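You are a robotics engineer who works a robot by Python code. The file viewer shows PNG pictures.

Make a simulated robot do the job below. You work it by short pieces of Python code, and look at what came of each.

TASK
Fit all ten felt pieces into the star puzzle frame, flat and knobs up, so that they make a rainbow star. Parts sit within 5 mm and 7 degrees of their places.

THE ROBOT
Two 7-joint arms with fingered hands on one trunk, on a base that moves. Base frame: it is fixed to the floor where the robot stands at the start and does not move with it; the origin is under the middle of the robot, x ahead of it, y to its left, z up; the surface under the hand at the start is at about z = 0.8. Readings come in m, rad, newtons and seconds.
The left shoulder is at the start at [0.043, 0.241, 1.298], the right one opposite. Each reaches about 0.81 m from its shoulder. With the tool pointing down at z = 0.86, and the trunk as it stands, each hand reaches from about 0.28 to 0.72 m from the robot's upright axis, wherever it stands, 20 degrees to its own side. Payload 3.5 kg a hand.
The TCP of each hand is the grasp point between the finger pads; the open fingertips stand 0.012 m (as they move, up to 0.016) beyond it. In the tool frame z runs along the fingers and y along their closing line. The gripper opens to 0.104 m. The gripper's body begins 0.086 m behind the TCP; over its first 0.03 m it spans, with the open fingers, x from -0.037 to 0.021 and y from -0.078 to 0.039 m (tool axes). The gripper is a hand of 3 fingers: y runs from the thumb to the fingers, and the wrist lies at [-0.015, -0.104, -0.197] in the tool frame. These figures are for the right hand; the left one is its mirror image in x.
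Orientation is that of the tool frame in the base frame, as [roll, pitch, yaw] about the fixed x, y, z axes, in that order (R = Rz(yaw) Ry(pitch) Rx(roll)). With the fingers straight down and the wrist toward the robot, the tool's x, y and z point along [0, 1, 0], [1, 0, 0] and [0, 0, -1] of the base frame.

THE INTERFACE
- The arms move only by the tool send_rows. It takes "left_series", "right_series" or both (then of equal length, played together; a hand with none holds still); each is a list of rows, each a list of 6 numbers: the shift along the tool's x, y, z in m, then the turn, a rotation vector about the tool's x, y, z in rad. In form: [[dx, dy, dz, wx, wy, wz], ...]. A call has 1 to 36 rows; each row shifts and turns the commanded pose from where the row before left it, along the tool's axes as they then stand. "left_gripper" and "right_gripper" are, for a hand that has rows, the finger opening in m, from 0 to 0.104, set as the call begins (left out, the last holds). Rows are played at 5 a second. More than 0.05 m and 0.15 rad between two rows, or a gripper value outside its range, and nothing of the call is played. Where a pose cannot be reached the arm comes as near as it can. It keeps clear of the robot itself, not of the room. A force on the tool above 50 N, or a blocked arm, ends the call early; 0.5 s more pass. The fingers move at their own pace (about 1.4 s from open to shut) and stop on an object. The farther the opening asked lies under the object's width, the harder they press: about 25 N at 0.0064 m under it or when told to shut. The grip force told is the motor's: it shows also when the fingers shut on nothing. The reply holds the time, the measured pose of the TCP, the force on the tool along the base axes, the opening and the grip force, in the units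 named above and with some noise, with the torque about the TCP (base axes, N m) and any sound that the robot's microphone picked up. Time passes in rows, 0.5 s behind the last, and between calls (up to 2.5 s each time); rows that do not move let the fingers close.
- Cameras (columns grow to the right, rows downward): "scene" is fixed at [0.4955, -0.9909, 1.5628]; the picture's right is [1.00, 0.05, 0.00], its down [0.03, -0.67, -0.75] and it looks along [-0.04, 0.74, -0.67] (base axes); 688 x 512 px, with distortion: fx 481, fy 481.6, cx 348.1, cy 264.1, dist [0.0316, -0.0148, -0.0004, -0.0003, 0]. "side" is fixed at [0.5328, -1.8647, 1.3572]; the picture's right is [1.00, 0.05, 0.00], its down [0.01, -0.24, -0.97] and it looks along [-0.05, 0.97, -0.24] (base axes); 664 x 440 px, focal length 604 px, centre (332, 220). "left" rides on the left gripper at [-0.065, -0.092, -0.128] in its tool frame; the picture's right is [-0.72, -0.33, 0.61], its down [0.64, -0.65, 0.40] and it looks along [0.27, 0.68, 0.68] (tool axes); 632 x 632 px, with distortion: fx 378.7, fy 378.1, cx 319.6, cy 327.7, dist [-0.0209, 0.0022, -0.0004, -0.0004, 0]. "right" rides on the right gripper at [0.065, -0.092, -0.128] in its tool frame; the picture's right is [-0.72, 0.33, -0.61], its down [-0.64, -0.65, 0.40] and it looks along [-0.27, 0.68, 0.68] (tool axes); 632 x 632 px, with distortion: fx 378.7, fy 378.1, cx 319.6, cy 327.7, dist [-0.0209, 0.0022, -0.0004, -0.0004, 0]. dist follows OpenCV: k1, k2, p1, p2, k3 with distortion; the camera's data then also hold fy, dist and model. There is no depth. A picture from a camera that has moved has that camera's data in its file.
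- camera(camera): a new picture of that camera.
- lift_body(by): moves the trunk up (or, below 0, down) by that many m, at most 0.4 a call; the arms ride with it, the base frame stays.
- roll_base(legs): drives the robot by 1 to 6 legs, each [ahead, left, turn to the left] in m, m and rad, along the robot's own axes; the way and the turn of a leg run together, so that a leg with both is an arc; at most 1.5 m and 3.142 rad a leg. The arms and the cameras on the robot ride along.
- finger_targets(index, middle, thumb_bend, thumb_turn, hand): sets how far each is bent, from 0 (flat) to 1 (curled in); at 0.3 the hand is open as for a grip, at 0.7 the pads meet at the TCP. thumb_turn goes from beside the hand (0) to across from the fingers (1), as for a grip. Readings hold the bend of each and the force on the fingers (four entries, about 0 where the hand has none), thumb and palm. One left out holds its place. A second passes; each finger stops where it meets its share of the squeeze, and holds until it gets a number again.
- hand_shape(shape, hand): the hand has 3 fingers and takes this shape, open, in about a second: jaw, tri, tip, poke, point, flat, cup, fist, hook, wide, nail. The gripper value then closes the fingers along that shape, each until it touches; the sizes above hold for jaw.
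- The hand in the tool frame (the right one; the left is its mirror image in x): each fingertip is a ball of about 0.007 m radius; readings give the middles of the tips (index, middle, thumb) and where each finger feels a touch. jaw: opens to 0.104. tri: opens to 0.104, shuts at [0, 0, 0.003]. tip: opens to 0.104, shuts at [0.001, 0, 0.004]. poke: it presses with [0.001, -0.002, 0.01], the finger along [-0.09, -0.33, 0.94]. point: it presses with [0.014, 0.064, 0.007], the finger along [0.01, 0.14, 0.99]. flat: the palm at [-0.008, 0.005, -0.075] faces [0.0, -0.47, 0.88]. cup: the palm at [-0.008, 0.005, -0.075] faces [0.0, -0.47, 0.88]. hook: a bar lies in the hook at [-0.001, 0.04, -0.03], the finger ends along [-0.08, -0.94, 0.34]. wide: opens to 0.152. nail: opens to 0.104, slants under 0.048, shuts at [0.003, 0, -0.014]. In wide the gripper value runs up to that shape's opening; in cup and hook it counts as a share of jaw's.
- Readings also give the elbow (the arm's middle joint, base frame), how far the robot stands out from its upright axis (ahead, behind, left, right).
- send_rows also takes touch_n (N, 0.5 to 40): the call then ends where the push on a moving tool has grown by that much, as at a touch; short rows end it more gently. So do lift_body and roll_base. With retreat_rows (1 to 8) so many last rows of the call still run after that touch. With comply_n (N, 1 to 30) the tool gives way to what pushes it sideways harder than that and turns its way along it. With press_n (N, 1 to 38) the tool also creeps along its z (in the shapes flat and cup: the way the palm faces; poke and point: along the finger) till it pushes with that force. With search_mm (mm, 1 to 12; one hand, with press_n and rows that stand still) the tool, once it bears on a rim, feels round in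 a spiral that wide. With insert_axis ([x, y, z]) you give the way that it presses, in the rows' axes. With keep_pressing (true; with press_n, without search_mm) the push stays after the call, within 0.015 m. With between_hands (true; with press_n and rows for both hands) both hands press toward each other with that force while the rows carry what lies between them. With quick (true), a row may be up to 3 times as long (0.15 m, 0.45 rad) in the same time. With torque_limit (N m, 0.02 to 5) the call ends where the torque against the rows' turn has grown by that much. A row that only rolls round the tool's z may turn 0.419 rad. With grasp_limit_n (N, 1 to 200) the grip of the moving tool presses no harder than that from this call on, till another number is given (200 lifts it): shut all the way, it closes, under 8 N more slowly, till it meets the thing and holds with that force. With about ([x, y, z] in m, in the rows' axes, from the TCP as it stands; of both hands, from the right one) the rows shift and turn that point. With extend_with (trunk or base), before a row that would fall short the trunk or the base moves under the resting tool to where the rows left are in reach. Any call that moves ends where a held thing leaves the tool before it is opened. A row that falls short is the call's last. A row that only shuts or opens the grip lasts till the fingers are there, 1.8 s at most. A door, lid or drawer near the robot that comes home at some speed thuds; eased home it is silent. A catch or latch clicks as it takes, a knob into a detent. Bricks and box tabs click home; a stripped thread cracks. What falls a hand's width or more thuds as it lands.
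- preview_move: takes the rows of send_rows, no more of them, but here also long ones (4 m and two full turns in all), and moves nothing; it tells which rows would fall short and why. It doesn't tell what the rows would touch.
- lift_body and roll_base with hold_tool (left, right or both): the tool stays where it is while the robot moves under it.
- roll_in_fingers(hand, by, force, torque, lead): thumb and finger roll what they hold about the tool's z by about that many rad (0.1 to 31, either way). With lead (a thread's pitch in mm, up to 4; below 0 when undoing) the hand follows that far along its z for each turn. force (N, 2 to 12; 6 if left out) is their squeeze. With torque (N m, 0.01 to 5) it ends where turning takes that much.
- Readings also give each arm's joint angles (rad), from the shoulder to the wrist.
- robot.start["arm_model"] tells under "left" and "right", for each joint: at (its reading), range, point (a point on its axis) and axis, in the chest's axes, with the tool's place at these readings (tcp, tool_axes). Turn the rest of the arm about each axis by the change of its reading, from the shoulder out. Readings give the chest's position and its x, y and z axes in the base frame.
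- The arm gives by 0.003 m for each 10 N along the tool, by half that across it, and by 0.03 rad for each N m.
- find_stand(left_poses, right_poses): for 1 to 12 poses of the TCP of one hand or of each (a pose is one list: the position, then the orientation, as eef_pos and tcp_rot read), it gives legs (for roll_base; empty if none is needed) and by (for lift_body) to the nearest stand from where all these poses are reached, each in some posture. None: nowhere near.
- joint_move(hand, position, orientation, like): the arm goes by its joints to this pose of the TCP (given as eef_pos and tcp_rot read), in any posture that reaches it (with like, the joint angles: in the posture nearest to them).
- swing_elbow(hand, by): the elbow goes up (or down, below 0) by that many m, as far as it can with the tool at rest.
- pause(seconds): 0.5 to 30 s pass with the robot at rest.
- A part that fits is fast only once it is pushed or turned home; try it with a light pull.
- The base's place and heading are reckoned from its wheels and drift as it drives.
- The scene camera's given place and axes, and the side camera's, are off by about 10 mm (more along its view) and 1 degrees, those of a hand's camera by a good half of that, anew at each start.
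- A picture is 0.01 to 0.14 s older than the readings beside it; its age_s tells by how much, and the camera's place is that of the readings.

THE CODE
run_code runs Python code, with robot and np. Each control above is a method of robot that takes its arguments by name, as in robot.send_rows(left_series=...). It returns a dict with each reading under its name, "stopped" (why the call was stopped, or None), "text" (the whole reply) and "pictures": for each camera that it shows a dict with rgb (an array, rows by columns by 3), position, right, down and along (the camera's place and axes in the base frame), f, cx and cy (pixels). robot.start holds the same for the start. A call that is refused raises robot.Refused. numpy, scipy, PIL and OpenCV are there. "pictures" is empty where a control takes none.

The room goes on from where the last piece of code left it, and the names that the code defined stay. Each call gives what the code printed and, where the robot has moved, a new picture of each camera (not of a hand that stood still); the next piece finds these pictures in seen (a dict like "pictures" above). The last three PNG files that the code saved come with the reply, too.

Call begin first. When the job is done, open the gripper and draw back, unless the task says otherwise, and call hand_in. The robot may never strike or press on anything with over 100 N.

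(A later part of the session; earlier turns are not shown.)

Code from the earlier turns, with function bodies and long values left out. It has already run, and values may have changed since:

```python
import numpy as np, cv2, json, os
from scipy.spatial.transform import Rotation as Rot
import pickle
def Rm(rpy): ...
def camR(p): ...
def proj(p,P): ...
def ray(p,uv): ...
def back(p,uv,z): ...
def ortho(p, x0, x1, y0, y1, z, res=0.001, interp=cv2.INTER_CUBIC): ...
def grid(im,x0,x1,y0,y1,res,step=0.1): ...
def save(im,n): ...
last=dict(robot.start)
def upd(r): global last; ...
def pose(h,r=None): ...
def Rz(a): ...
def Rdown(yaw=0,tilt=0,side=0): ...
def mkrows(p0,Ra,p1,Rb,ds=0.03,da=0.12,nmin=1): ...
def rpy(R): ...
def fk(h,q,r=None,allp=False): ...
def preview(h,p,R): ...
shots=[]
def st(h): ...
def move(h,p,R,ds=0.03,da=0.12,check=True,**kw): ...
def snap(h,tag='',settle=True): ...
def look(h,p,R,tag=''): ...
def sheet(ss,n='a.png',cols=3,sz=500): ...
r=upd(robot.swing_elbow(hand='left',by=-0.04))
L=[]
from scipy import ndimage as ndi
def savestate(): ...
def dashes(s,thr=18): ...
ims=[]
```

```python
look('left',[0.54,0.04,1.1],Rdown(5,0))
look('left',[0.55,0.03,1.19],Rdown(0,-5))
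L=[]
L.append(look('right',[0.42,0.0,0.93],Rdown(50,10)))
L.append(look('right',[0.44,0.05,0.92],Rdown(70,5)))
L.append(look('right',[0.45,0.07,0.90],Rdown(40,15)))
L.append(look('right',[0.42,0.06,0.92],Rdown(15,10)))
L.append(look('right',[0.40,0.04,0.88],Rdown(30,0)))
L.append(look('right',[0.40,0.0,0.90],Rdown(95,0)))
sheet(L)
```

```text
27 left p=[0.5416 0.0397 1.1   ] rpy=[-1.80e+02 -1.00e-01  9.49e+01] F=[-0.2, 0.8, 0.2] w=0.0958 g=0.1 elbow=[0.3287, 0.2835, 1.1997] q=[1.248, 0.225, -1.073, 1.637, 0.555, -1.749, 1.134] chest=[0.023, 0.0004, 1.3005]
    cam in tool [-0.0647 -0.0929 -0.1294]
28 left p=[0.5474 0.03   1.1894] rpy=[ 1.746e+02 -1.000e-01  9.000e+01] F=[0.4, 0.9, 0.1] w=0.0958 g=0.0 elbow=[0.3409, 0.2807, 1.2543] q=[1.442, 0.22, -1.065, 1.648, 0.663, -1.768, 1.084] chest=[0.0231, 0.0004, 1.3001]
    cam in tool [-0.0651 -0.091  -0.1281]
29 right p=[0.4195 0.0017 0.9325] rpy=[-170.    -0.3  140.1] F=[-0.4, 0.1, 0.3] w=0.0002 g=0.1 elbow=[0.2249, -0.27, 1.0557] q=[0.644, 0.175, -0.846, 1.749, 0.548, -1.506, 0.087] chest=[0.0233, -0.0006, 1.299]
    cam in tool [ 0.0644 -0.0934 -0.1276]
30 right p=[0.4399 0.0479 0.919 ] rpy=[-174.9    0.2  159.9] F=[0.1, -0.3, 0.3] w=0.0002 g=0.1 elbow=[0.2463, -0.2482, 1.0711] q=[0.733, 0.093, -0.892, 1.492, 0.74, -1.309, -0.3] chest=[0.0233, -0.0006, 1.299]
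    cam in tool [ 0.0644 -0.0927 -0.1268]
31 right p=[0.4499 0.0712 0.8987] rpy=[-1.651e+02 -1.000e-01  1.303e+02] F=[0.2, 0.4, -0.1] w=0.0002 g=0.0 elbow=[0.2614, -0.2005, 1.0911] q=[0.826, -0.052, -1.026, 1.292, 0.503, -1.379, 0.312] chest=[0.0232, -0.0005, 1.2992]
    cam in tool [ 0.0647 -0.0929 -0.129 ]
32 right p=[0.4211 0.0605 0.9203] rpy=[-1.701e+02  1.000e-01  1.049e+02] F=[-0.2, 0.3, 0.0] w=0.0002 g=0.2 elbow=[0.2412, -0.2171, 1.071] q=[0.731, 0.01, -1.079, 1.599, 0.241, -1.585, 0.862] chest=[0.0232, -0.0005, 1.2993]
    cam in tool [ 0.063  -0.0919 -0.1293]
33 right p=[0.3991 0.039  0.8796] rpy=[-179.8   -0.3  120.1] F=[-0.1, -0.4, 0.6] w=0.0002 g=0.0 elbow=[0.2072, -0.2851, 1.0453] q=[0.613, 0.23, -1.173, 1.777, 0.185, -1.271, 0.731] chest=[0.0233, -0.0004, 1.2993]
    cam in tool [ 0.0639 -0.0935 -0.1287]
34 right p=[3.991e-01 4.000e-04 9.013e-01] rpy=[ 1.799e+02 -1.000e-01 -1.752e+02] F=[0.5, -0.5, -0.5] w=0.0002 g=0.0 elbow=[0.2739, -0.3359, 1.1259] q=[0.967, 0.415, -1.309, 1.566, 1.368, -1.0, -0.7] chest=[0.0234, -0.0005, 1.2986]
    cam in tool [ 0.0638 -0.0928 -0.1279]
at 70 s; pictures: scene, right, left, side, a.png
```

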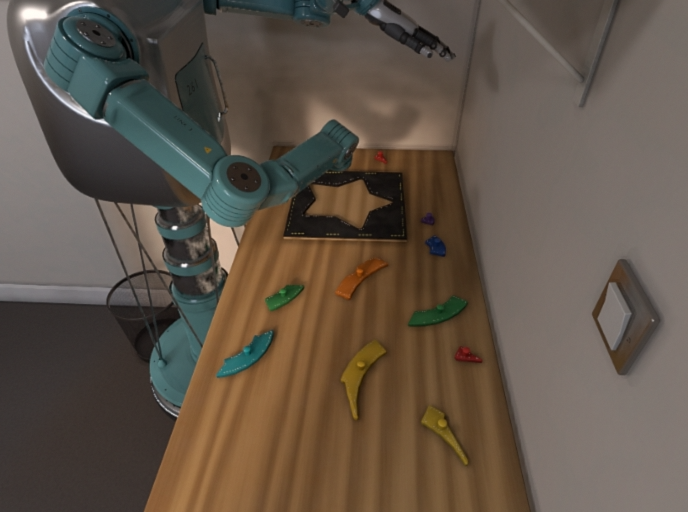

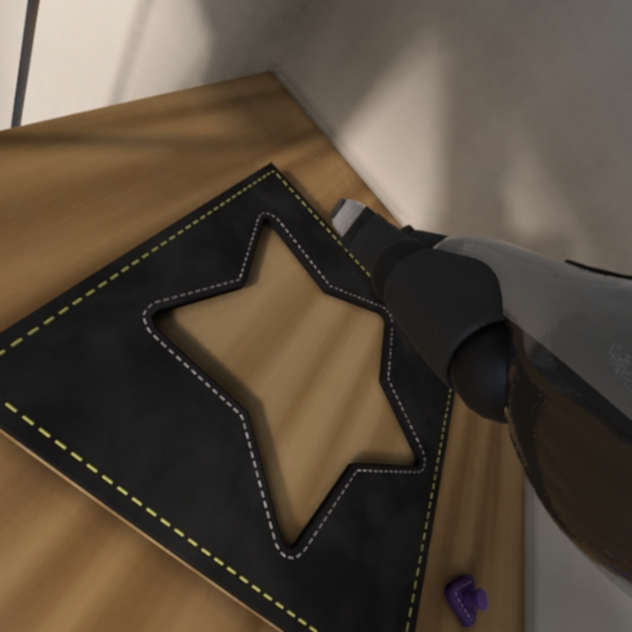

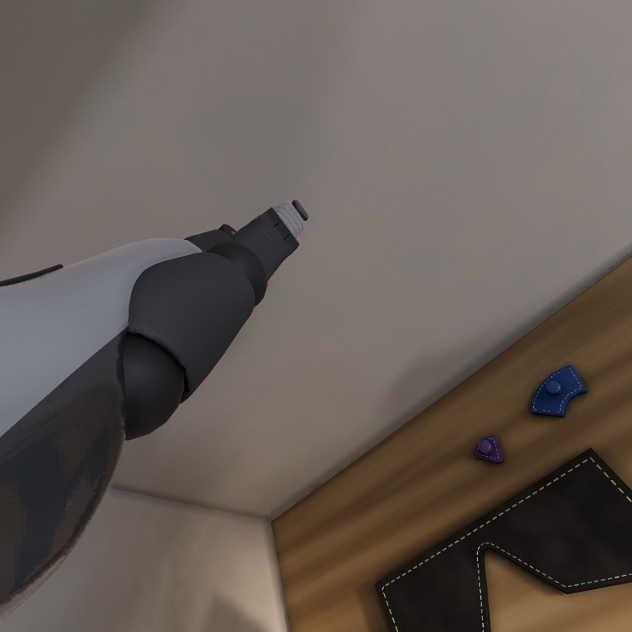

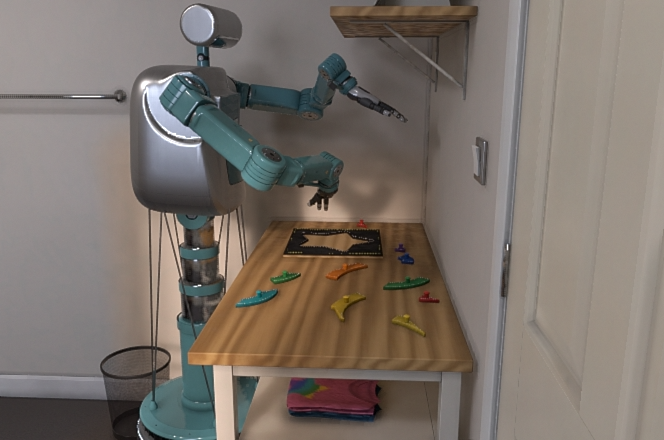

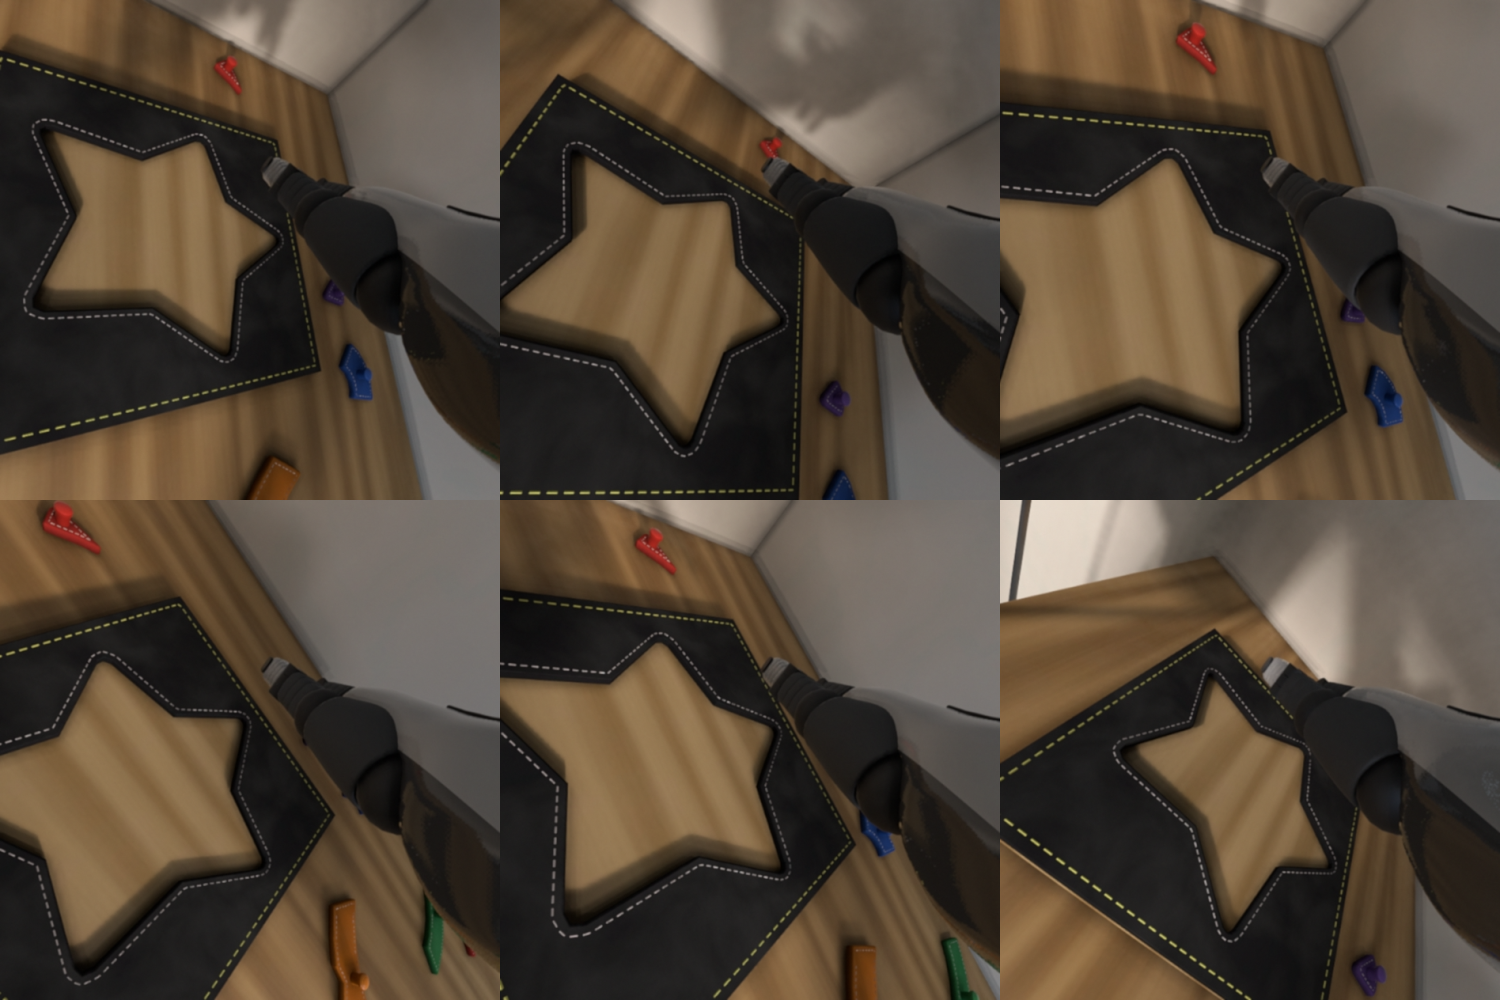

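```python
from scipy.spatial import cKDTree
from scipy.optimize import least_squares
savestate()
ZF=0.812
def withpose(s,pos,R):
    t=dict(s); t['position']=np.array(pos); t['right'],t['down'],t['along']=R[:,0],R[:,1],R[:,2]; return t
def orthoR(R):
    U,_,V=np.linalg.svd(R); return U@V
def pert(s,x): return withpose(s,s['position']+x[:3],Rot.from_rotvec(x[3:6]).as_matrix()@orthoR(camR(s)))
def fdash(s,z=None):
    d=dashes(s); P=back(s,d[:,:2],z or ZF)
    ok=(P[:,0]>0.27)&(P[:,0]<0.6)&(P[:,1]>-0.06)&(P[:,1]<0.28)
    return d[ok]
def register(s,MP,MC,z,rng=0.012,verbose=False,d=None):
    if d is None: d=fdash(s,z)
    col=d[:,3]>0.2
    tr=cKDTree(np.c_[MP,MC*1.0])
    P=back(s,d[:,:2],z)[:,:2]; c=P.mean(0); cands=[]
    for a in np.radians(np.arange(-2,2.1,0.5)):
        Q=(P-c)@np.array([[np.cos(a),np.sin(a)],[-np.sin(a),np.cos(a)]])+c
        g=np.arange(-rng,rng+1e-9,0.001); T=np.stack(np.meshgrid(g,g),-1).reshape(-1,2)
        X=(Q[None]+T[:,None]).reshape(-1,2); dd,_=tr.query(np.c_[X,np.tile(col*1.0,len(T))],distance_upper_bound=0.01)
        sc=np.exp(-(np.minimum(dd,0.01)/0.002)**2).reshape(len(T),-1).sum(1)
        for k in np.argsort(-sc)[:2]: cands.append((sc[k],a,T[k]))
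    cands.sort(key=lambda t:-t[0]); best=None
    for sc,a,T in cands[:8]:
        Ra=Rot.from_rotvec([0,0,a]).as_matrix(); c3=np.r_[c,z]
        x=np.r_[Ra@(s['position']-c3)+c3+np.r_[T,0]-s['position'],0,0,a]
        for thr in (0.002,0.002,0.0015,0.0015,0.001,0.001,0.001):
            Q=back(pert(s,x),d[:,:2],z)[:,:2]; dd,j=tr.query(np.c_[Q,col*1.0]); ok=dd<thr
            if ok.sum()<8: break
            M=np.c_[MP[j[ok]],np.full(ok.sum(),z)]
            x=least_squares(lambda x:np.r_[(proj(pert(s,x),M)-d[ok,:2]).ravel(),x[:3]/0.02,x[3:]/0.04],x,loss='soft_l1',f_scale=0.5,x_scale=1e-3).x
        Q=back(pert(s,x),d[:,:2],z)[:,:2]; dd,j=tr.query(np.c_[Q,col*1.0]); score=np.exp(-(dd/0.0006)**2).sum()
        if best is None or score>best[0]: best=(score,x,dd,j,Q)
    return best+(d,)
d=fdash(shots[5]); MP=back(shots[5],d[:,:2],ZF)[:,:2]; MC=d[:,3]>0.2
obs={}; X={}
order=[5,13,4,2,6,3,14,0,7,12,8,11,29,30,31,32,33,34,26,27,9,18,25]
for i in order:
    if len(fdash(shots[i]))<25: print(i,'few'); continue
    score,x,dd,j,Q,d=register(shots[i],MP,MC,ZF,0.014)
    ok=dd<0.001
    print(i,len(d),ok.sum(),round(score,1),(x*1000).round(1),np.median(dd[ok]).round(5))
    if score<0.3*len(d): continue
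    new=dd>0.003
    j=j.copy(); j[new]=len(MP)+np.arange(new.sum()); MP=np.r_[MP,Q[new]]; MC=np.r_[MC,d[new,3]>0.2]
    obs[i]=(j[ok|new],d[ok|new,:2]); X[i]=x
print(len(MP))
```

```text
5 185 185 185.0 [-0. -0. -0.  0. -0. -0.] 0.0
13 190 143 115.6 [-2.   0.1  0.7  1.1 -0.9  1.7] 0.00022
4 165 154 126.7 [-0.8  0.   0.5  1.5 -1.9  1.8] 0.0002
2 174 148 122.5 [-0.9 -1.1  0.4  0.9 -3.6 -1.4] 0.00019
6 143 140 115.9 [-0.4  0.5 -0.2 -0.1 -1.2 -0.9] 0.0002
3 170 154 122.1 [-0.1 -0.4 -1.2  3.9 -1.8  0.3] 0.00022
14 157 146 109.3 [-2.7  1.7  2.9  3.  -8.7 -0.1] 0.00027
0 151 141 112.7 [-3.2 -1.6  2.6  4.  -5.2 -1.4] 0.00021
7 97 97 79.2 [ 0.8 -1.1  0.9  1.5 -0.1 -2.3] 0.00022
12 149 145 118.6 [-1.6 -4.2  0.6  2.2 -1.8  1.6] 0.00019
8 58 58 45.9 [ 1.2 -0.6  1.7  0.5 -6.4 -3.4] 0.00025
11 93 93 75.8 [ 0.  -4.6  1.3  3.1  0.6 -2.6] 0.00019
29 229 225 178.2 [ -7.7   0.6   3.    3.8 -22.5   6.1] 0.00023
30 231 228 181.9 [ -7.    2.1   3.    7.  -24.3   3.9] 0.00024
31 176 53 33.3 [ 5.8 -4.7 -0.5 30.6  4.7 31.1] 0.00034
32 197 192 131.5 [ -6.3   2.2   3.6  -2.9 -15.6   9. ] 0.00034
33 210 34 21.6 [13.1  5.4 11.2 -7.7 53.9 -7.5] 0.00035
34 231 228 179.2 [ -6.7  -0.4   1.6  11.1 -19.9   1.1] 0.00022
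26 204 193 144.3 [ -7.6  -1.7   2.9   0.3 -20.3   4.4] 0.00027
27 103 101 75.2 [ -5.3  -0.9   6.2   2.8 -17.7  -2.8] 0.00028
9 40 39 34.6 [ -0.7  -1.    1.3  -4.6 -12.1  -4.4] 0.00015
18 72 70 58.0 [ -7.1  -3.    4.5 -11.9 -15.2   1.3] 0.00022
25 25 24 21.5 [ -5.3  -0.4   1.7 -14.2 -22.2   2.3] 0.00017
321
at 70 s; pictures: none, as the robot has not moved
```

```python
from scipy.sparse import lil_matrix
def nomcam(s,mode):
    if mode=='cam': return s['position'],orthoR(camR(s))
    if s['hand']=='left': t=np.array([-0.065,-0.092,-0.128]); Rc=np.array([[-0.7197,-0.3261,0.6129],[0.6403,-0.6529,0.4046],[0.2683,0.6837,0.6787]]).T
    else: t=np.array([0.065,-0.092,-0.128]); Rc=np.array([[-0.7197,0.3261,-0.6129],[-0.6403,-0.6529,0.4046],[-0.2683,0.6837,0.6787]]).T
    return s['tp']+s['tR']@t,s['tR']@orthoR(Rc)
def model(s,he,mode):
    p,R=nomcam(s,mode); return p+R@he[:3],R@Rot.from_rotvec(he[3:]).as_matrix()
def BA(mode,obs,X,MP,sp=0.001,sr=0.003):
    ids=list(obs); cnt=np.zeros(len(MP),int)
    for i in ids: cnt[obs[i][0]]+=1
    use=np.where(cnt>=3)[0]; idx=-np.ones(len(MP),int); idx[use]=np.arange(len(use))
    ob={i:(idx[obs[i][0]][idx[obs[i][0]]>=0],obs[i][1][idx[obs[i][0]]>=0]) for i in ids}
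    n=len(ids); x0=np.r_[ZF,np.zeros(12),np.concatenate([X[i] for i in ids]),MP[use].ravel()]
    def res(x,parts=False):
        M=np.c_[x[13+6*n:].reshape(-1,2),np.full(len(use),x[0])]; A=[];B=[]
        for k,i in enumerate(ids):
            s=pert(shots[i],x[13+6*k:19+6*k]); A.append((proj(s,M[ob[i][0]])-ob[i][1]).ravel()/0.4)
            he=x[1:7] if s['hand']=='left' else x[7:13]; p,R=model(shots[i],he,mode)
            B.append(np.r_[(s['position']-p)/sp,Rot.from_matrix(camR(s)@R.T).as_rotvec()/sr])
        if parts: return A,B
        return np.r_[np.concatenate(A),np.concatenate(B),x[1:13]/np.tile([.006]*3+[.012]*3,2)]
    m=len(res(x0)); J=lil_matrix((m,len(x0)),dtype=int); r=0
    for k,i in enumerate(ids):
        for j in ob[i][0]:
            J[r:r+2,0]=1; J[r:r+2,13+6*k:19+6*k]=1; J[r:r+2,13+6*n+2*j:15+6*n+2*j]=1; r+=2
    for k,i in enumerate(ids): J[r:r+6,1:13]=1; J[r:r+6,13+6*k:19+6*k]=1; r+=6
    J[r:,1:13]=1
    from scipy.optimize._numdiff import approx_derivative,group_columns
    J=J.tocsr(); grp=group_columns(J); x=x0.copy(); npx=sum(2*len(ob[i][0]) for i in ids)
    for it in range(8):
        f=res(x); Jn=approx_derivative(res,x,method='2-point',abs_step=1e-7,sparsity=(J,grp))
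        w=np.ones(m); w[:npx]=1/(1+(f[:npx]/2.5)**2)
        H=(Jn.T@Jn.multiply(w[:,None])).toarray(); x=x-np.linalg.solve(H,Jn.T@(w*f))
    A,B=res(x,True)
    print(mode,'zf',x[0].round(4),'+-',np.sqrt(np.diag(np.linalg.inv(H))[:13]).round(4),'\n he L',(x[1:7]*1000).round(1),'R',(x[7:13]*1000).round(1),'px rms',np.sqrt(np.mean(np.concatenate(A)**2))*0.4)
    Bm=np.array(B)*np.r_[[sp]*3,[sr]*3]*1000; print(' pose rms',np.sqrt((Bm**2).mean(0)).round(2))
    return x,use,ids,Bm
for mode in ('cam','eef'):
    out=BA(mode,obs,X,MP); globals()['out_'+mode]=out
for k,i in enumerate(out_cam[2]): print(i,out_cam[3][k].round(1),out_eef[3][k].round(1))
```

```text
cam zf 0.8163 +- [0.0023 0.0013 0.001  0.0016 0.0018 0.0012 0.0022 0.0014 0.0009 0.0016
 0.002  0.0015 0.0023] 
 he L [-2.3 -4.1  4.2 -3.1  6.5 -0.1] R [ 1.  -1.1 -0.5  1.4 13.  -9.4] px rms 0.1699893719188036
 pose rms [0.48 0.43 0.52 0.7  1.   0.83]
eef zf 0.8139 +- [0.0023 0.0013 0.001  0.0016 0.0018 0.0012 0.0022 0.0014 0.0009 0.0016
 0.002  0.0015 0.0023] 
 he L [-2.1 -3.6  4.1 -1.7  6.4  1.5] R [ 0.6  0.1 -0.1  1.3 13.1 -8.2] px rms 0.1699814206082163
 pose rms [0.55 0.57 0.62 0.63 1.04 0.76]
5 [ 0.8 -1.1 -0.1  0.4  1.4 -0.1] [ 0.9 -0.4 -0.3  1.1  0.7 -1.5]
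13 [-0.2  0.2  0.6  0.5 -0.2  0.9] [-0.7  0.5 -0.4 -0.3 -1.2  0.6]
4 [-0.2  0.1  0.7  0.8 -0.4  1.5] [ 0.4  1.  -1.1  0.7  1.4 -0.5]
2 [ 0.1 -0.4 -0.2 -0.2 -1.1 -1.1] [-0.1 -0.2 -0.3 -0.6 -0.3  0.9]
6 [-0.7 -0.1  0.   0.4  1.1 -0.1] [-0.3 -1.  -0.3  0.  -0.9 -0. ]
3 [ 0.8  0.6 -1.1 -0.4 -0.8 -0.9] [ 0.  -0.5  0.3 -0.2  0.5  0.7]
14 [-0.4  0.4 -0.7  0.1  0.9  0.7] [ 0.5  0.3 -0.5 -0.5 -0.4  0.7]
0 [-0.9 -0.2 -0.3  1.  -0.5 -0.7] [-0.4 -0.2 -0.1  0.4  0.   0. ]
7 [ 0.1  0.   0.2 -0.1  1.9 -0.5] [ 0.4  0.7  0.2 -0.7  0.3  0. ]
12 [-0.  -0.5  0.6 -0.8 -1.4  2.2] [-1.   0.1  0.2  0.5 -0.3 -0.9]
8 [-0.1 -0.3  0.3 -1.   1.4 -0.7] [-0.2  0.3  1.2  0.7 -0.  -0.8]
11 [ 1.1  0.   0.3  0.8  0.5 -0.7] [ 0.3 -0.1 -0.3  0.3  0.4 -0.7]
29 [-0.3  0.   0.1  1.  -0.1  0.4] [-1.2 -0.4 -0.2  0.3  0.1  0.6]
30 [ 0.   1.   0.3 -0.3 -1.1 -0.2] [-0.4  1.  -1.   0.9 -2.7  0.8]
32 [-0.  -0.4 -0.7 -0.2 -0.7  0.9] [ 0.9 -0.9  0.2 -0.1 -0.  -0.8]
34 [ 0.4  0.4 -0.5 -0.4 -0.4 -0.7] [ 0.4 -0.1 -0.8  1.6 -0.8 -1.6]
26 [-0.4 -0.1  0.6  1.3 -0.1 -0.4] [ 0.4 -0.9  0.7 -0.2  1.7 -0.2]
27 [ 0.2  0.2 -0.4 -0.8 -1.4 -0.5] [-0.3 -0.   0.8 -0.5 -0.2  0.6]
9 [ 0.1  0.4 -0.1 -0.6 -0.1 -0.7] [-0.  -0.3  0.8 -0.6  0.4  0.6]
18 [-0.7 -0.4  0.9 -1.2  1.7 -0.3] [-0.2  0.4  1.1 -0.1  2.4  0.7]
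25 [ 0.3  0.2 -0.6  0.3 -0.5  0.4] [ 0.4  0.7  0.   0.5 -0.6  0.2]
at 70 s; pictures: none, as the robot has not moved
```

```python
_nom=nomcam
def nomcam(s,mode):
    if mode!='avg': return _nom(s,mode)
    a,A=_nom(s,'cam'); b,B=_nom(s,'eef'); return (a+b)/2,orthoR(A+B)
x,use,ids,Bm=BA('avg',obs,X,MP,0.0005,0.0008)
ZF=x[0]; HE={'left':x[1:7].copy(),'right':x[7:13].copy()}; n=len(ids)
FM=x[13+6*n:].reshape(-1,2).copy(); FC=MC[use]
def cal0(s): return withpose(s,*model(s,HE[s['hand']],'avg'))
def cal(s,rng=0.003,minn=25,verbose=False):
    c=cal0(s); d=fdash(c,ZF); c['nfit']=0
    if len(d)<minn: return c
    score,xx,dd,j,Q,d=register(c,FM,FC,ZF,rng,d=d); ok=dd<0.001
    if ok.sum()<minn: return c
    M=np.c_[FM[j[ok]],np.full(ok.sum(),ZF)]
    xx=least_squares(lambda x:np.r_[(proj(pert(c,x),M)-d[ok,:2]).ravel()/0.3,x[:3]/0.001,x[3:]/0.002],xx,loss='soft_l1',x_scale=1e-3).x
    c=pert(c,xx); c['nfit']=int(ok.sum()); c['dx']=xx
    if verbose: print('cal',len(d),ok.sum(),(xx*1000).round(1),np.median(dd[ok]).round(5))
    return c
CS=[cal(s,verbose=True) for s in shots]
ims=[ortho(CS[i],0.29,0.59,-0.04,0.26,ZF,0.0004) for i in (2,13,29,34)]
save(np.vstack([np.hstack(ims[:2]),np.hstack(ims[2:])]),'a.png')
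```

```text
avg zf 0.8152 +- [0.0012 0.0007 0.0005 0.0009 0.0008 0.0006 0.001  0.0008 0.0005 0.0009
 0.0008 0.0006 0.001 ] 
 he L [-2.2 -4.   4.1 -3.   6.3  0.2] R [ 0.8 -0.4 -0.4  1.8 13.  -9.3] px rms 0.17090005891299934
 pose rms [0.4  0.41 0.34 0.29 0.45 0.48]
cal 151 139 [-0.6 -0.1 -0.2  0.7 -0.3 -0.3] 0.00016
cal 175 171 [-0.  -0.3 -0.2 -0.5 -0.7 -0.1] 0.00014
cal 170 166 [ 0.4  0.1 -0.4 -0.5 -0.  -0.1] 0.00011
cal 165 162 [ 0.   0.6 -0.1  0.5  0.5  0.5] 0.00011
cal 185 180 [ 0.8 -0.8 -0.1  0.7  1.1 -0.8] 0.00012
cal 143 140 [-0.5 -0.6 -0.1  0.1  0.1 -0. ] 0.00011
cal 97 97 [ 0.2  0.4  0.1 -0.4  0.9 -0.2] 8e-05
cal 58 58 [-0.2  0.1  0.7 -0.1  0.5 -0.7] 6e-05
cal 40 39 [ 0.1  0.1  0.3 -0.5  0.1 -0. ] 4e-05
cal 93 93 [ 0.8 -0.1 -0.   0.4  0.5 -0.6] 0.00011
cal 149 144 [-0.4 -0.2  0.4 -0.3 -0.8  0.6] 0.00013
cal 190 171 [-0.5  0.3  0.2 -0.1 -0.7  0.7] 0.00014
cal 157 152 [ 0.   0.4 -0.6 -0.1  0.3  0.7] 0.00015
cal 49 48 [-0.   0.1 -0.  -0.  -0.5 -0.6] 0.00013
cal 70 70 [-0.3  0.   1.  -0.8  2.2  0.3] 0.00011
cal 204 194 [ 0.1 -0.6  0.7  0.4  1.  -0.3] 0.00017
cal 103 101 [ 0.   0.1  0.2 -0.5 -0.5  0.1] 0.00018
cal 77 76 [ 0.   0.3  0.2  1.   0.2 -0.5] 0.0002
cal 229 225 [-0.8 -0.2  0.1  0.5  0.3  0.5] 0.00015
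cal 231 228 [-0.2  1.  -0.3  0.1 -1.5  0.4] 0.00013
cal 176 172 [ 0.8  0.1  0.1  0.3 -0.5 -0.2] 0.00013
cal 197 196 [ 0.4 -0.7 -0.2 -0.2 -0.1  0.1] 0.00013
cal 210 206 [ 0.   0.6  0.8  0.1 -1.  -0.1] 0.00014
cal 231 213 [ 0.4  0.1 -0.6  0.4 -0.2 -1.1] 0.00015
at 70 s; pictures: a.png
```

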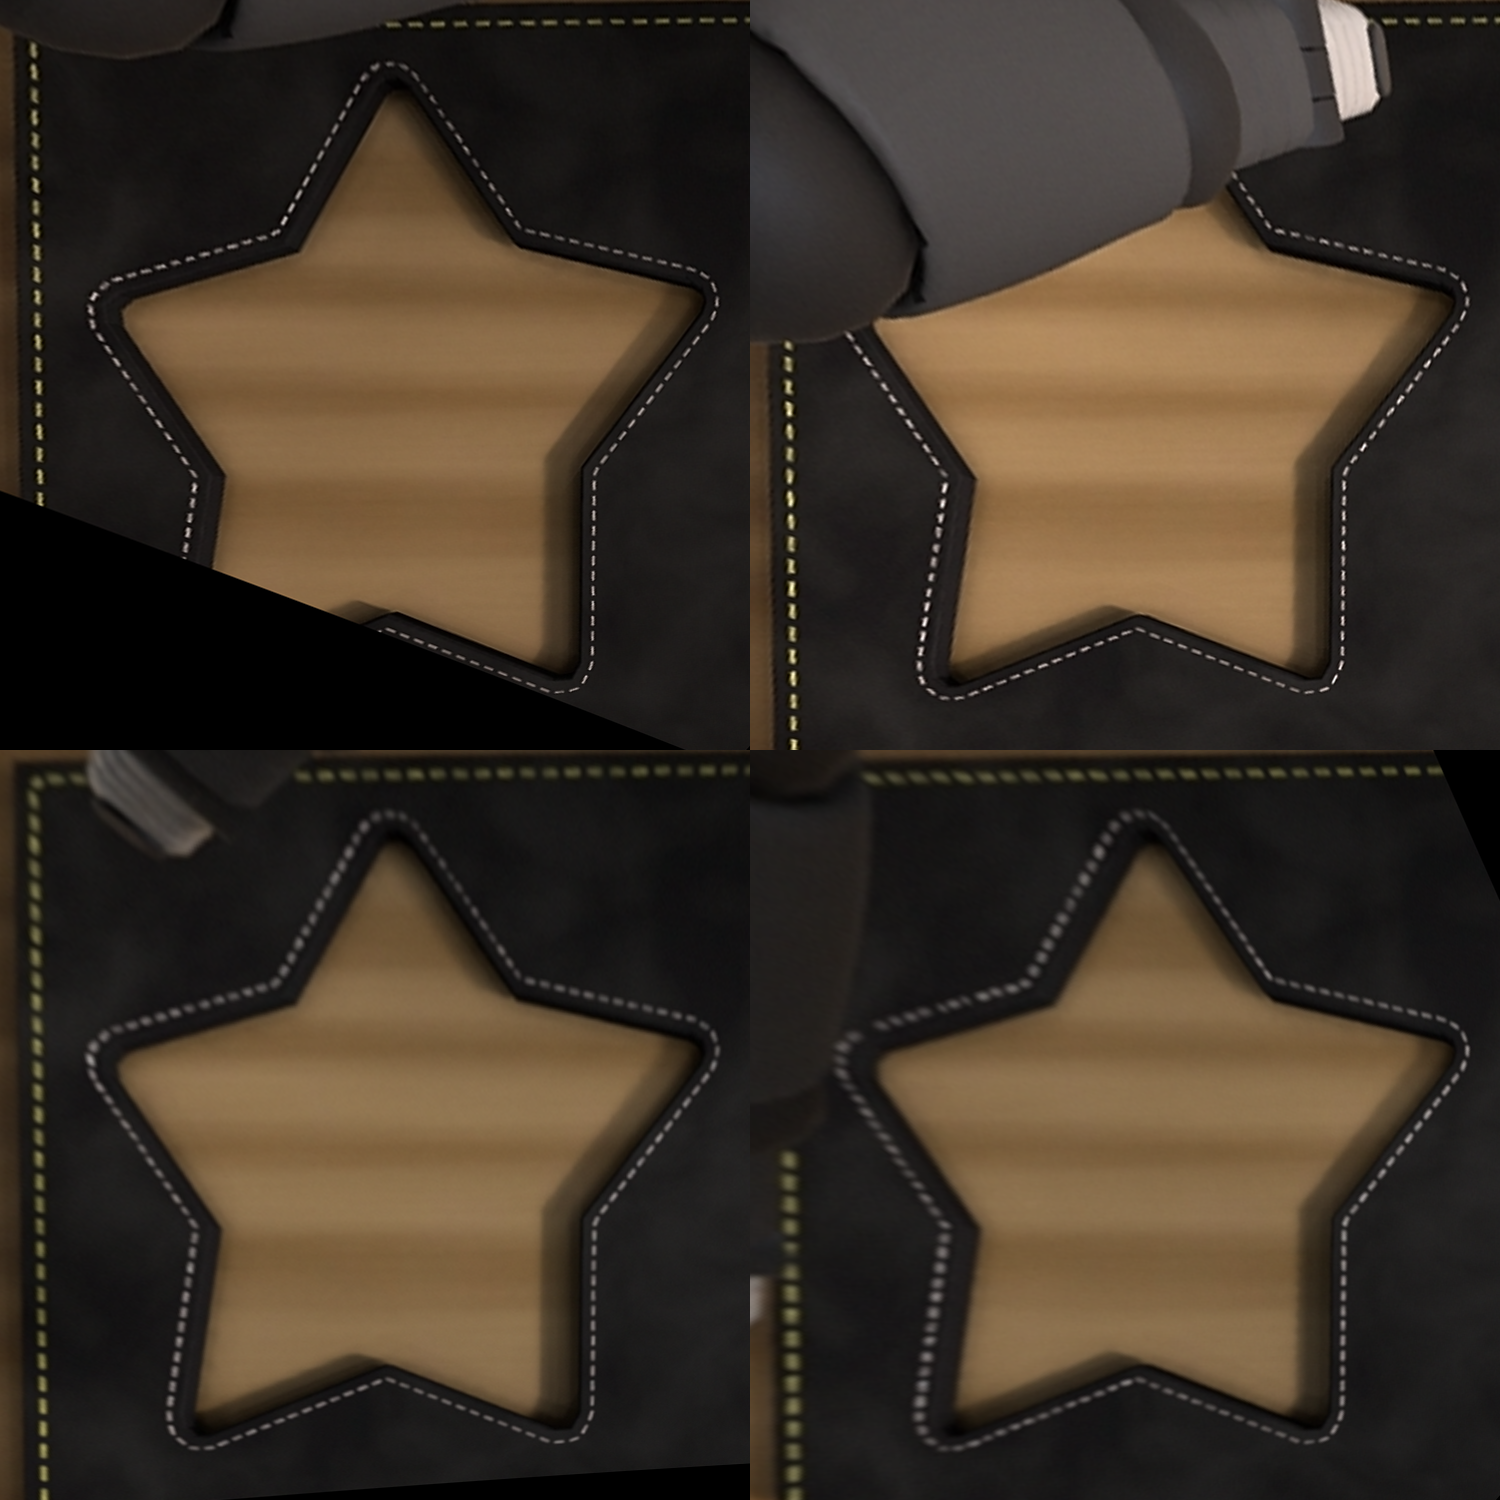

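```python
def px2w(c,r,x1=0.59,y1=0.26,res=0.0004): return np.array([x1-(r+.5)*res,y1-(c+.5)*res])
V0=np.array([px2w(*p) for p in [(390,42),(521,230),(737,280),(594,472),(590,705),(386,628),(165,710),(193,478),(70,295),(280,234)]])
W=FM[~FC]; lines=[]
cen=V0.mean(0)
for k in range(10):
    a,b=V0[k],V0[(k+1)%10]; t=(b-a)/np.linalg.norm(b-a); nn=np.array([-t[1],t[0]]); Lg=np.linalg.norm(b-a)
    sa=(W-a)@t; sd=(W-a)@nn
    lo,hi=(0.025,Lg-0.005) if k%2==0 else (0.005,Lg-0.025)
    m=(abs(sd)<0.003)&(sa>lo)&(sa<hi); P=W[m]; c=P.mean(0); u=np.linalg.svd(P-c)[2]; nn=u[1]*np.sign(u[1]@(c-cen))
    lines.append((nn,nn@c)); print(k,m.sum(),np.std((P-c)@nn).round(5))
def verts(lines,off=0):
    return np.array([np.linalg.solve(np.array([lines[k-1][0],lines[k][0]]),np.array([lines[k-1][1],lines[k][1]])-off) for k in range(10)])
V=verts(lines); cen=V.mean(0); print(cen)
print(np.linalg.norm(V-cen,axis=1).round(4), np.degrees(np.arctan2(*(V-cen).T[::-1])).round(2))
# black/wood boundary per edge and view
def sample(s,P):
    uv=proj(s,P).astype(np.float32); return cv2.remap(s['rgb'].astype(np.float32),uv[...,0],uv[...,1],cv2.INTER_LINEAR,borderValue=(np.nan,)*3),uv
rows=[]
for i in (2,3,4,5,6,13,14,29,30,31,32,33,34):
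    s=CS[i]
    for k in range(10):
        a,b=V[k],V[(k+1)%10]; nn=lines[k][0]; ts=np.linspace(.35,.65,20); ds=np.arange(0.0025,0.02,0.0001)
        P=a+(b-a)*ts[:,None,None]-nn*ds[None,:,None]; P=np.concatenate([P,np.full(P.shape[:2]+(1,),ZF)],-1)
        im,uv=sample(s,P); pr=(im[...,0]-im[...,2]).mean(0)
        if np.isnan(pr).any() or pr[-1]<35: continue
        g=np.gradient(ndi.gaussian_filter1d(pr,2)); j=np.argmax(g[:130]); sl=slice(max(0,j-8),j+9); e=(g[sl]*ds[sl]).sum()/g[sl].sum()
        mid=(a+b)/2-nn*e; tanv=((mid-s['position'][:2])@nn)/(s['position'][2]-ZF)
        rows.append((i,k,tanv,e))
rows=np.array(rows)
A=np.c_[np.ones(len(rows)),np.maximum(rows[:,2],0)]; f=least_squares(lambda p:A@p-rows[:,3],[0.005,0.006],loss='cauchy',f_scale=0.0003); print(f.x,np.median(abs(f.fun)))
print('near',np.round(rows[rows[:,2]<0][:,3]*1000,1))
PC=dict(purple=(0.65,0.043),blue=(0.66,-0.065),orange=(0.48,-0.185),lgreen=(0.31,-0.26),teal=(0.265,-0.42),green=(0.65,-0.285),ybig=(0.49,-0.46),ysmall=(0.63,-0.57),redR=(0.69,-0.40),redL=(0.525,0.355))
best=dict(purple=(8,30),blue=(9,24),orange=(25,11),lgreen=(17,16),teal=(15,17),green=(23,22),ybig=(20,19),ysmall=(21,22),redR=(22,21),redL=(14,31))
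for j,nm in enumerate('bc'):
    ims=[]
    for k,(x,y) in PC.items():
        ims.append(ortho(CS[best[k][j]],x-.1,x+.1,y-.1,y+.1,0.812,0.0005))
    sheet(ims,nm+'.png',4,400)
```

```text
0 10 1e-05
1 10 1e-05
2 11 1e-05
3 11 1e-05
4 10 1e-05
5 10 2e-05
6 10 3e-05
7 10 1e-05
8 10 2e-05
9 10 4e-05
[0.42701162 0.10297836]
[0.1497 0.0879 0.1487 0.0847 0.1443 0.0885 0.1553 0.0834 0.1371 0.0835] [   0.82  -35.71  -70.07 -107.77 -146.47  178.39  143.24  109.68   70.48
   33.61]
[0.0054582  0.00681603] 0.00015039150531955285
near [ 5.7  5.4  5.5  5.6  5.8  5.6  5.6  5.4  5.7  5.3  5.4  5.5  5.6  5.5
  5.1  5.3  5.4  6.1  5.8  5.6  5.5 14.7  5.6 15.5  5.3  5.4  5.2  5.1
  5.1  5.1 14.2]
at 70 s; pictures: b.png, c.png
```

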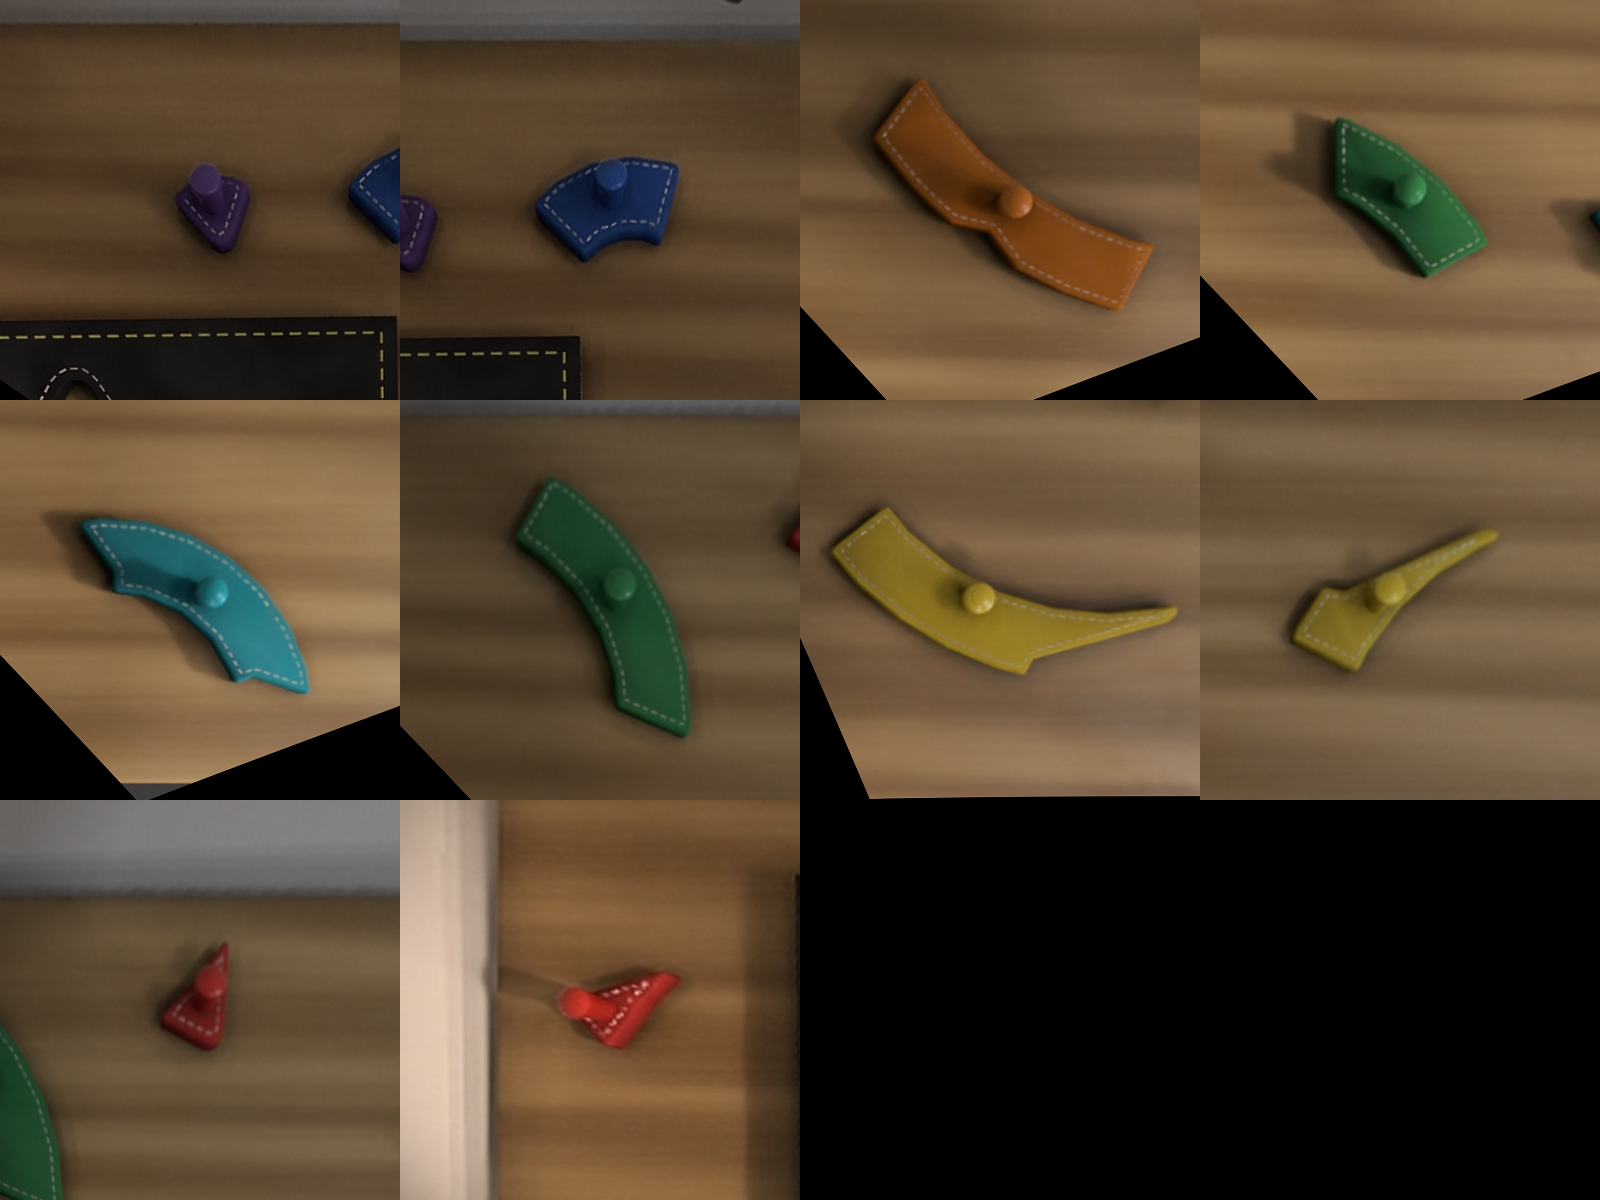

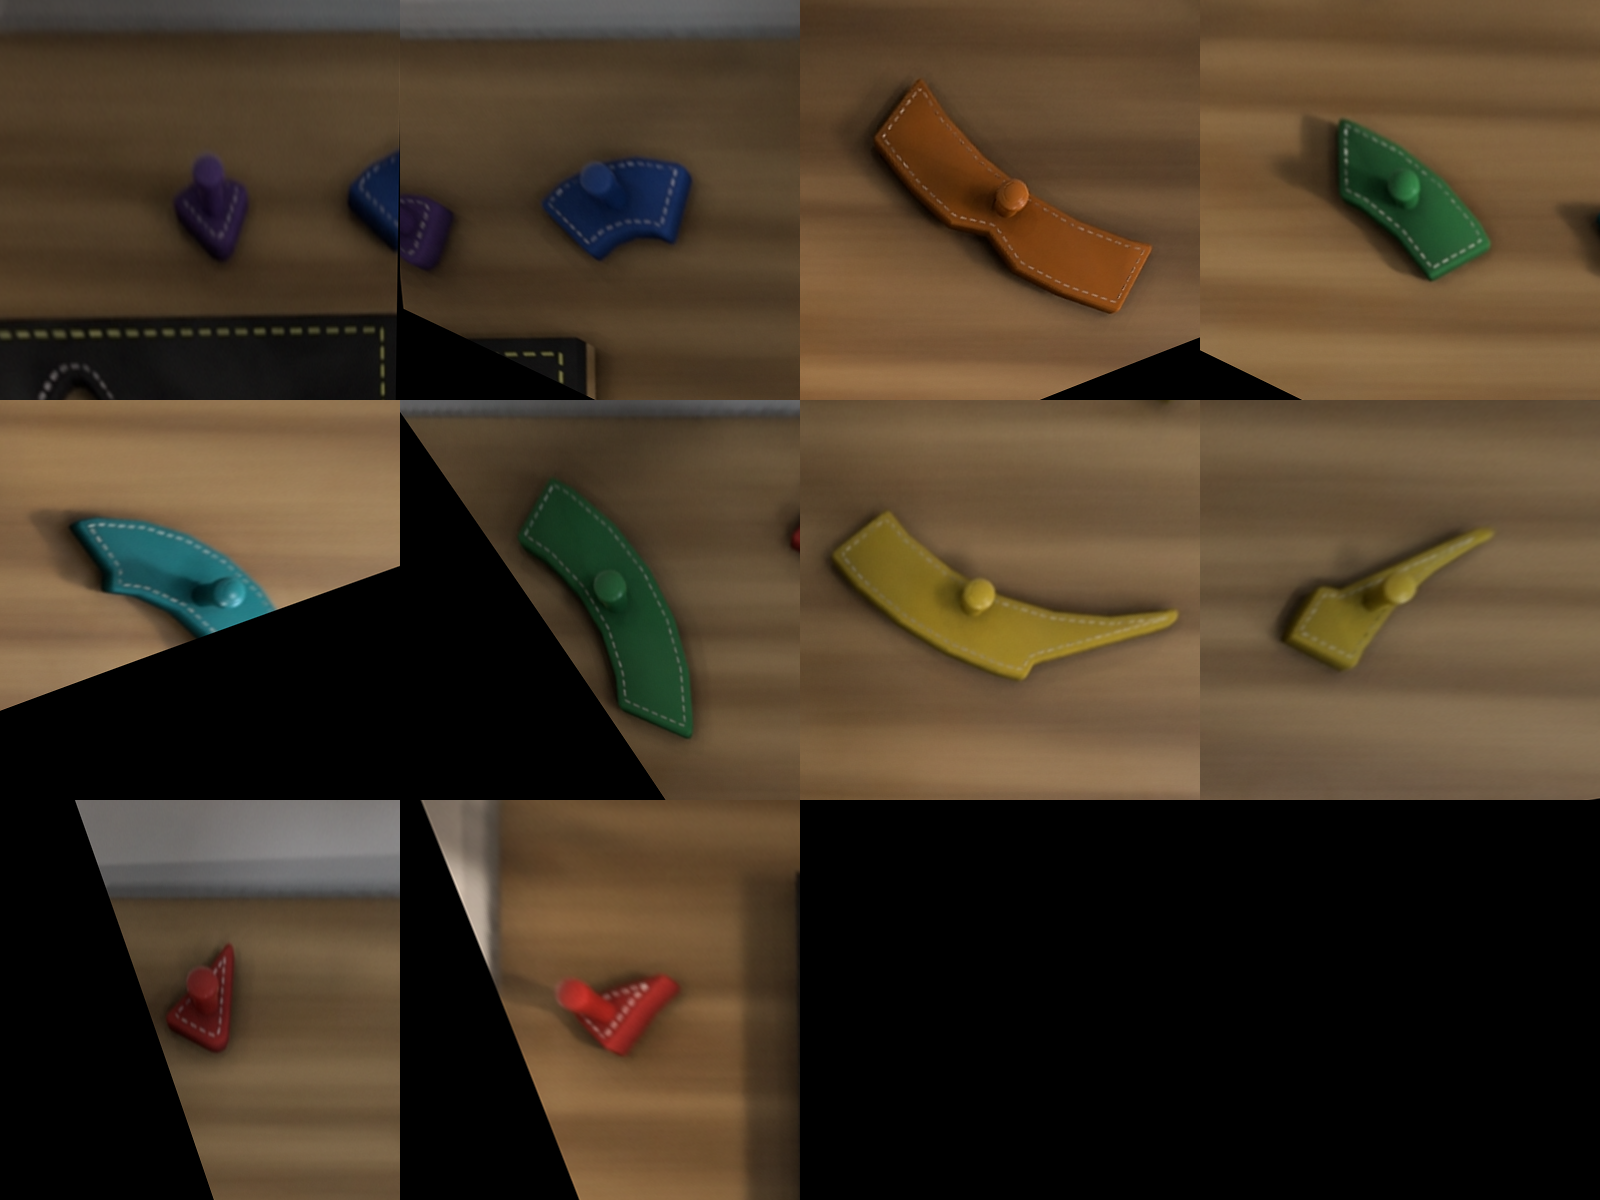

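```python
def white(im,k=13):
    g=im.astype(np.float32).min(-1); g=cv2.GaussianBlur(g,(0,0),1.0)
    return g-cv2.morphologyEx(g,cv2.MORPH_OPEN,cv2.getStructuringElement(cv2.MORPH_ELLIPSE,(k,k)))
pairs=dict(purple=[(8,30),(8,25),(7,34)],blue=[(9,24),(8,25),(7,31)],orange=[(25,11),(18,12),(17,25),(26,11)],lgreen=[(17,16),(15,16)],teal=[(15,17),(15,16)],green=[(23,22),(22,24),(19,24)],ybig=[(20,19)],ysmall=[(21,22)],redR=[(22,21),(21,24)],redL=[(14,31)])
for k,pp in pairs.items():
    x,y=PC[k]; h=0.09 if k in('orange','ybig','green','teal') else 0.05 if k in('lgreen','ysmall','blue') else 0.03
    for a,b in pp:
        sc=[];zs=np.arange(0.803,0.816,0.0005)
        for z in zs:
            A=white(ortho(CS[a],x-h,x+h,y-h,y+h,z,0.0003)); B=white(ortho(CS[b],x-h,x+h,y-h,y+h,z,0.0003))
            A=np.clip(A-4,0,30);B=np.clip(B-4,0,30)
            sc.append((A*B).sum()/np.sqrt((A*A).sum()*(B*B).sum()))
        print(k,a,b,zs[np.argmax(sc)].round(4),np.max(sc).round(2),'base',np.linalg.norm(CS[a]['position']-CS[b]['position']).round(2))
```

```text
purple 8 30 0.8095 0.8 base 0.13
purple 8 25 0.8075 0.84 base 0.11
purple 7 34 0.809 0.78 base 0.1
blue 9 24 0.809 0.72 base 0.16
blue 8 25 0.8075 0.78 base 0.11
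blue 7 31 0.8095 0.69 base 0.14
orange 25 11 0.812 0.8 base 0.07
orange 18 12 0.8085 0.83 base 0.08
orange 17 25 0.81 0.59 base 0.22
orange 26 11 0.809 0.78 base 0.07
lgreen 17 16 0.8085 0.91 base 0.09
lgreen 15 16 0.81 0.57 base 0.08
teal 15 17 0.8105 0.67 base 0.14
teal 15 16 0.8115 0.8 base 0.08
green 23 22 0.812 0.83 base 0.09
green 22 24 0.81 0.84 base 0.12
green 19 24 0.809 0.66 base 0.2
ybig 20 19 0.8055 0.86 base 0.07
ysmall 21 22 0.808 0.65 base 0.1
redR 22 21 0.8085 0.69 base 0.1
redR 21 24 0.81 0.48 base 0.22
redL 14 31 0.809 0.85 base 0.14
at 70 s; pictures: none, as the robot has not moved
```

```python
ZP=0.809
def colmask(im,k):
    hsv=cv2.cvtColor(cv2.GaussianBlur(im,(0,0),1),cv2.COLOR_RGB2HSV).astype(int); H,Sa,Vv=hsv[...,0]*2,hsv[...,1],hsv[...,2]
    if k=='purple': m=(H>255)&(H<335)&(Sa>60)
    elif k=='blue': m=(H>205)&(H<255)&(Sa>90)
    elif k=='teal': m=(H>168)&(H<203)&(Sa>90)
    elif k in('green','lgreen'): m=(H>95)&(H<165)&(Sa>70)
    elif k[0]=='y': m=(H>41)&(H<65)&(Sa>130)
    elif k=='orange': m=(H>12)&(H<36)&(Sa>180)
    else: m=((H>340)|(H<12))&(Sa>130)
    return m&(Vv>18)
def pdash(s,k,c,h,z,res=0.00025,thr=7):
    im=ortho(s,c[0]-h,c[0]+h,c[1]-h,c[1]+h,z,res)
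    m=colmask(im,k).astype(np.uint8); m=cv2.morphologyEx(m,cv2.MORPH_CLOSE,cv2.getStructuringElement(cv2.MORPH_ELLIPSE,(13,13)))
    lab,n=ndi.label(m)
    if n==0: return np.zeros((0,2)),im,m>0
    m=ndi.binary_fill_holes(lab==1+np.argmax(ndi.sum(m,lab,range(1,n+1))))
    f=im.astype(np.float32); g=f[...,2] if k[0] in 'yor' else f[...,0] if k!='purple' else f[...,1]
    g=cv2.GaussianBlur(g,(0,0),1.3); th=g-cv2.morphologyEx(g,cv2.MORPH_OPEN,cv2.getStructuringElement(cv2.MORPH_ELLIPSE,(13,13)))
    mi=ndi.binary_erosion(m,iterations=3); th=th*mi
    mx=cv2.dilate(th,cv2.getStructuringElement(cv2.MORPH_ELLIPSE,(13,13))); b=(th>thr)&(th>0.72*mx)
    lab,n=ndi.label(b); out=[]
    for i,sl in enumerate(ndi.find_objects(lab)):
        mm=lab[sl]==i+1
        if mm.sum()<8 or mm.sum()>170: continue
        w=(th[sl]-0.6*mx[sl])*mm; yy,xx=np.mgrid[sl]
        out.append([c[0]+h-((w*yy).sum()/w.sum()+.5)*res,c[1]+h-((w*xx).sum()/w.sum()+.5)*res])
    return np.array(out).reshape(-1,2),im,m
HH=dict(purple=.035,blue=.05,orange=.095,lgreen=.06,teal=.08,green=.085,ybig=.11,ysmall=.07,redR=.04,redL=.04)
v1=dict(purple=8,blue=9,orange=11,lgreen=17,teal=15,green=22,ybig=20,ysmall=21,redR=21,redL=31)
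PD={};ims=[]
for k in PC:
    P,im,m=pdash(CS[v1[k]],k,PC[k],HH[k],ZP); PD[k]=P; im=im.copy()
    cs,_=cv2.findContours(m.astype(np.uint8),cv2.RETR_EXTERNAL,cv2.CHAIN_APPROX_NONE); cv2.drawContours(im,cs,-1,(255,255,255),1)
    for p in P: cv2.circle(im,(int((PC[k][1]+HH[k]-p[1])/.00025),int((PC[k][0]+HH[k]-p[0])/.00025)),2,(0,0,0),-1)
    ims.append(im)
sheet(ims[:6],'a.png',3,540); sheet(ims[6:],'b.png',2,640)
```

```text
at 70 s; pictures: a.png, b.png
```

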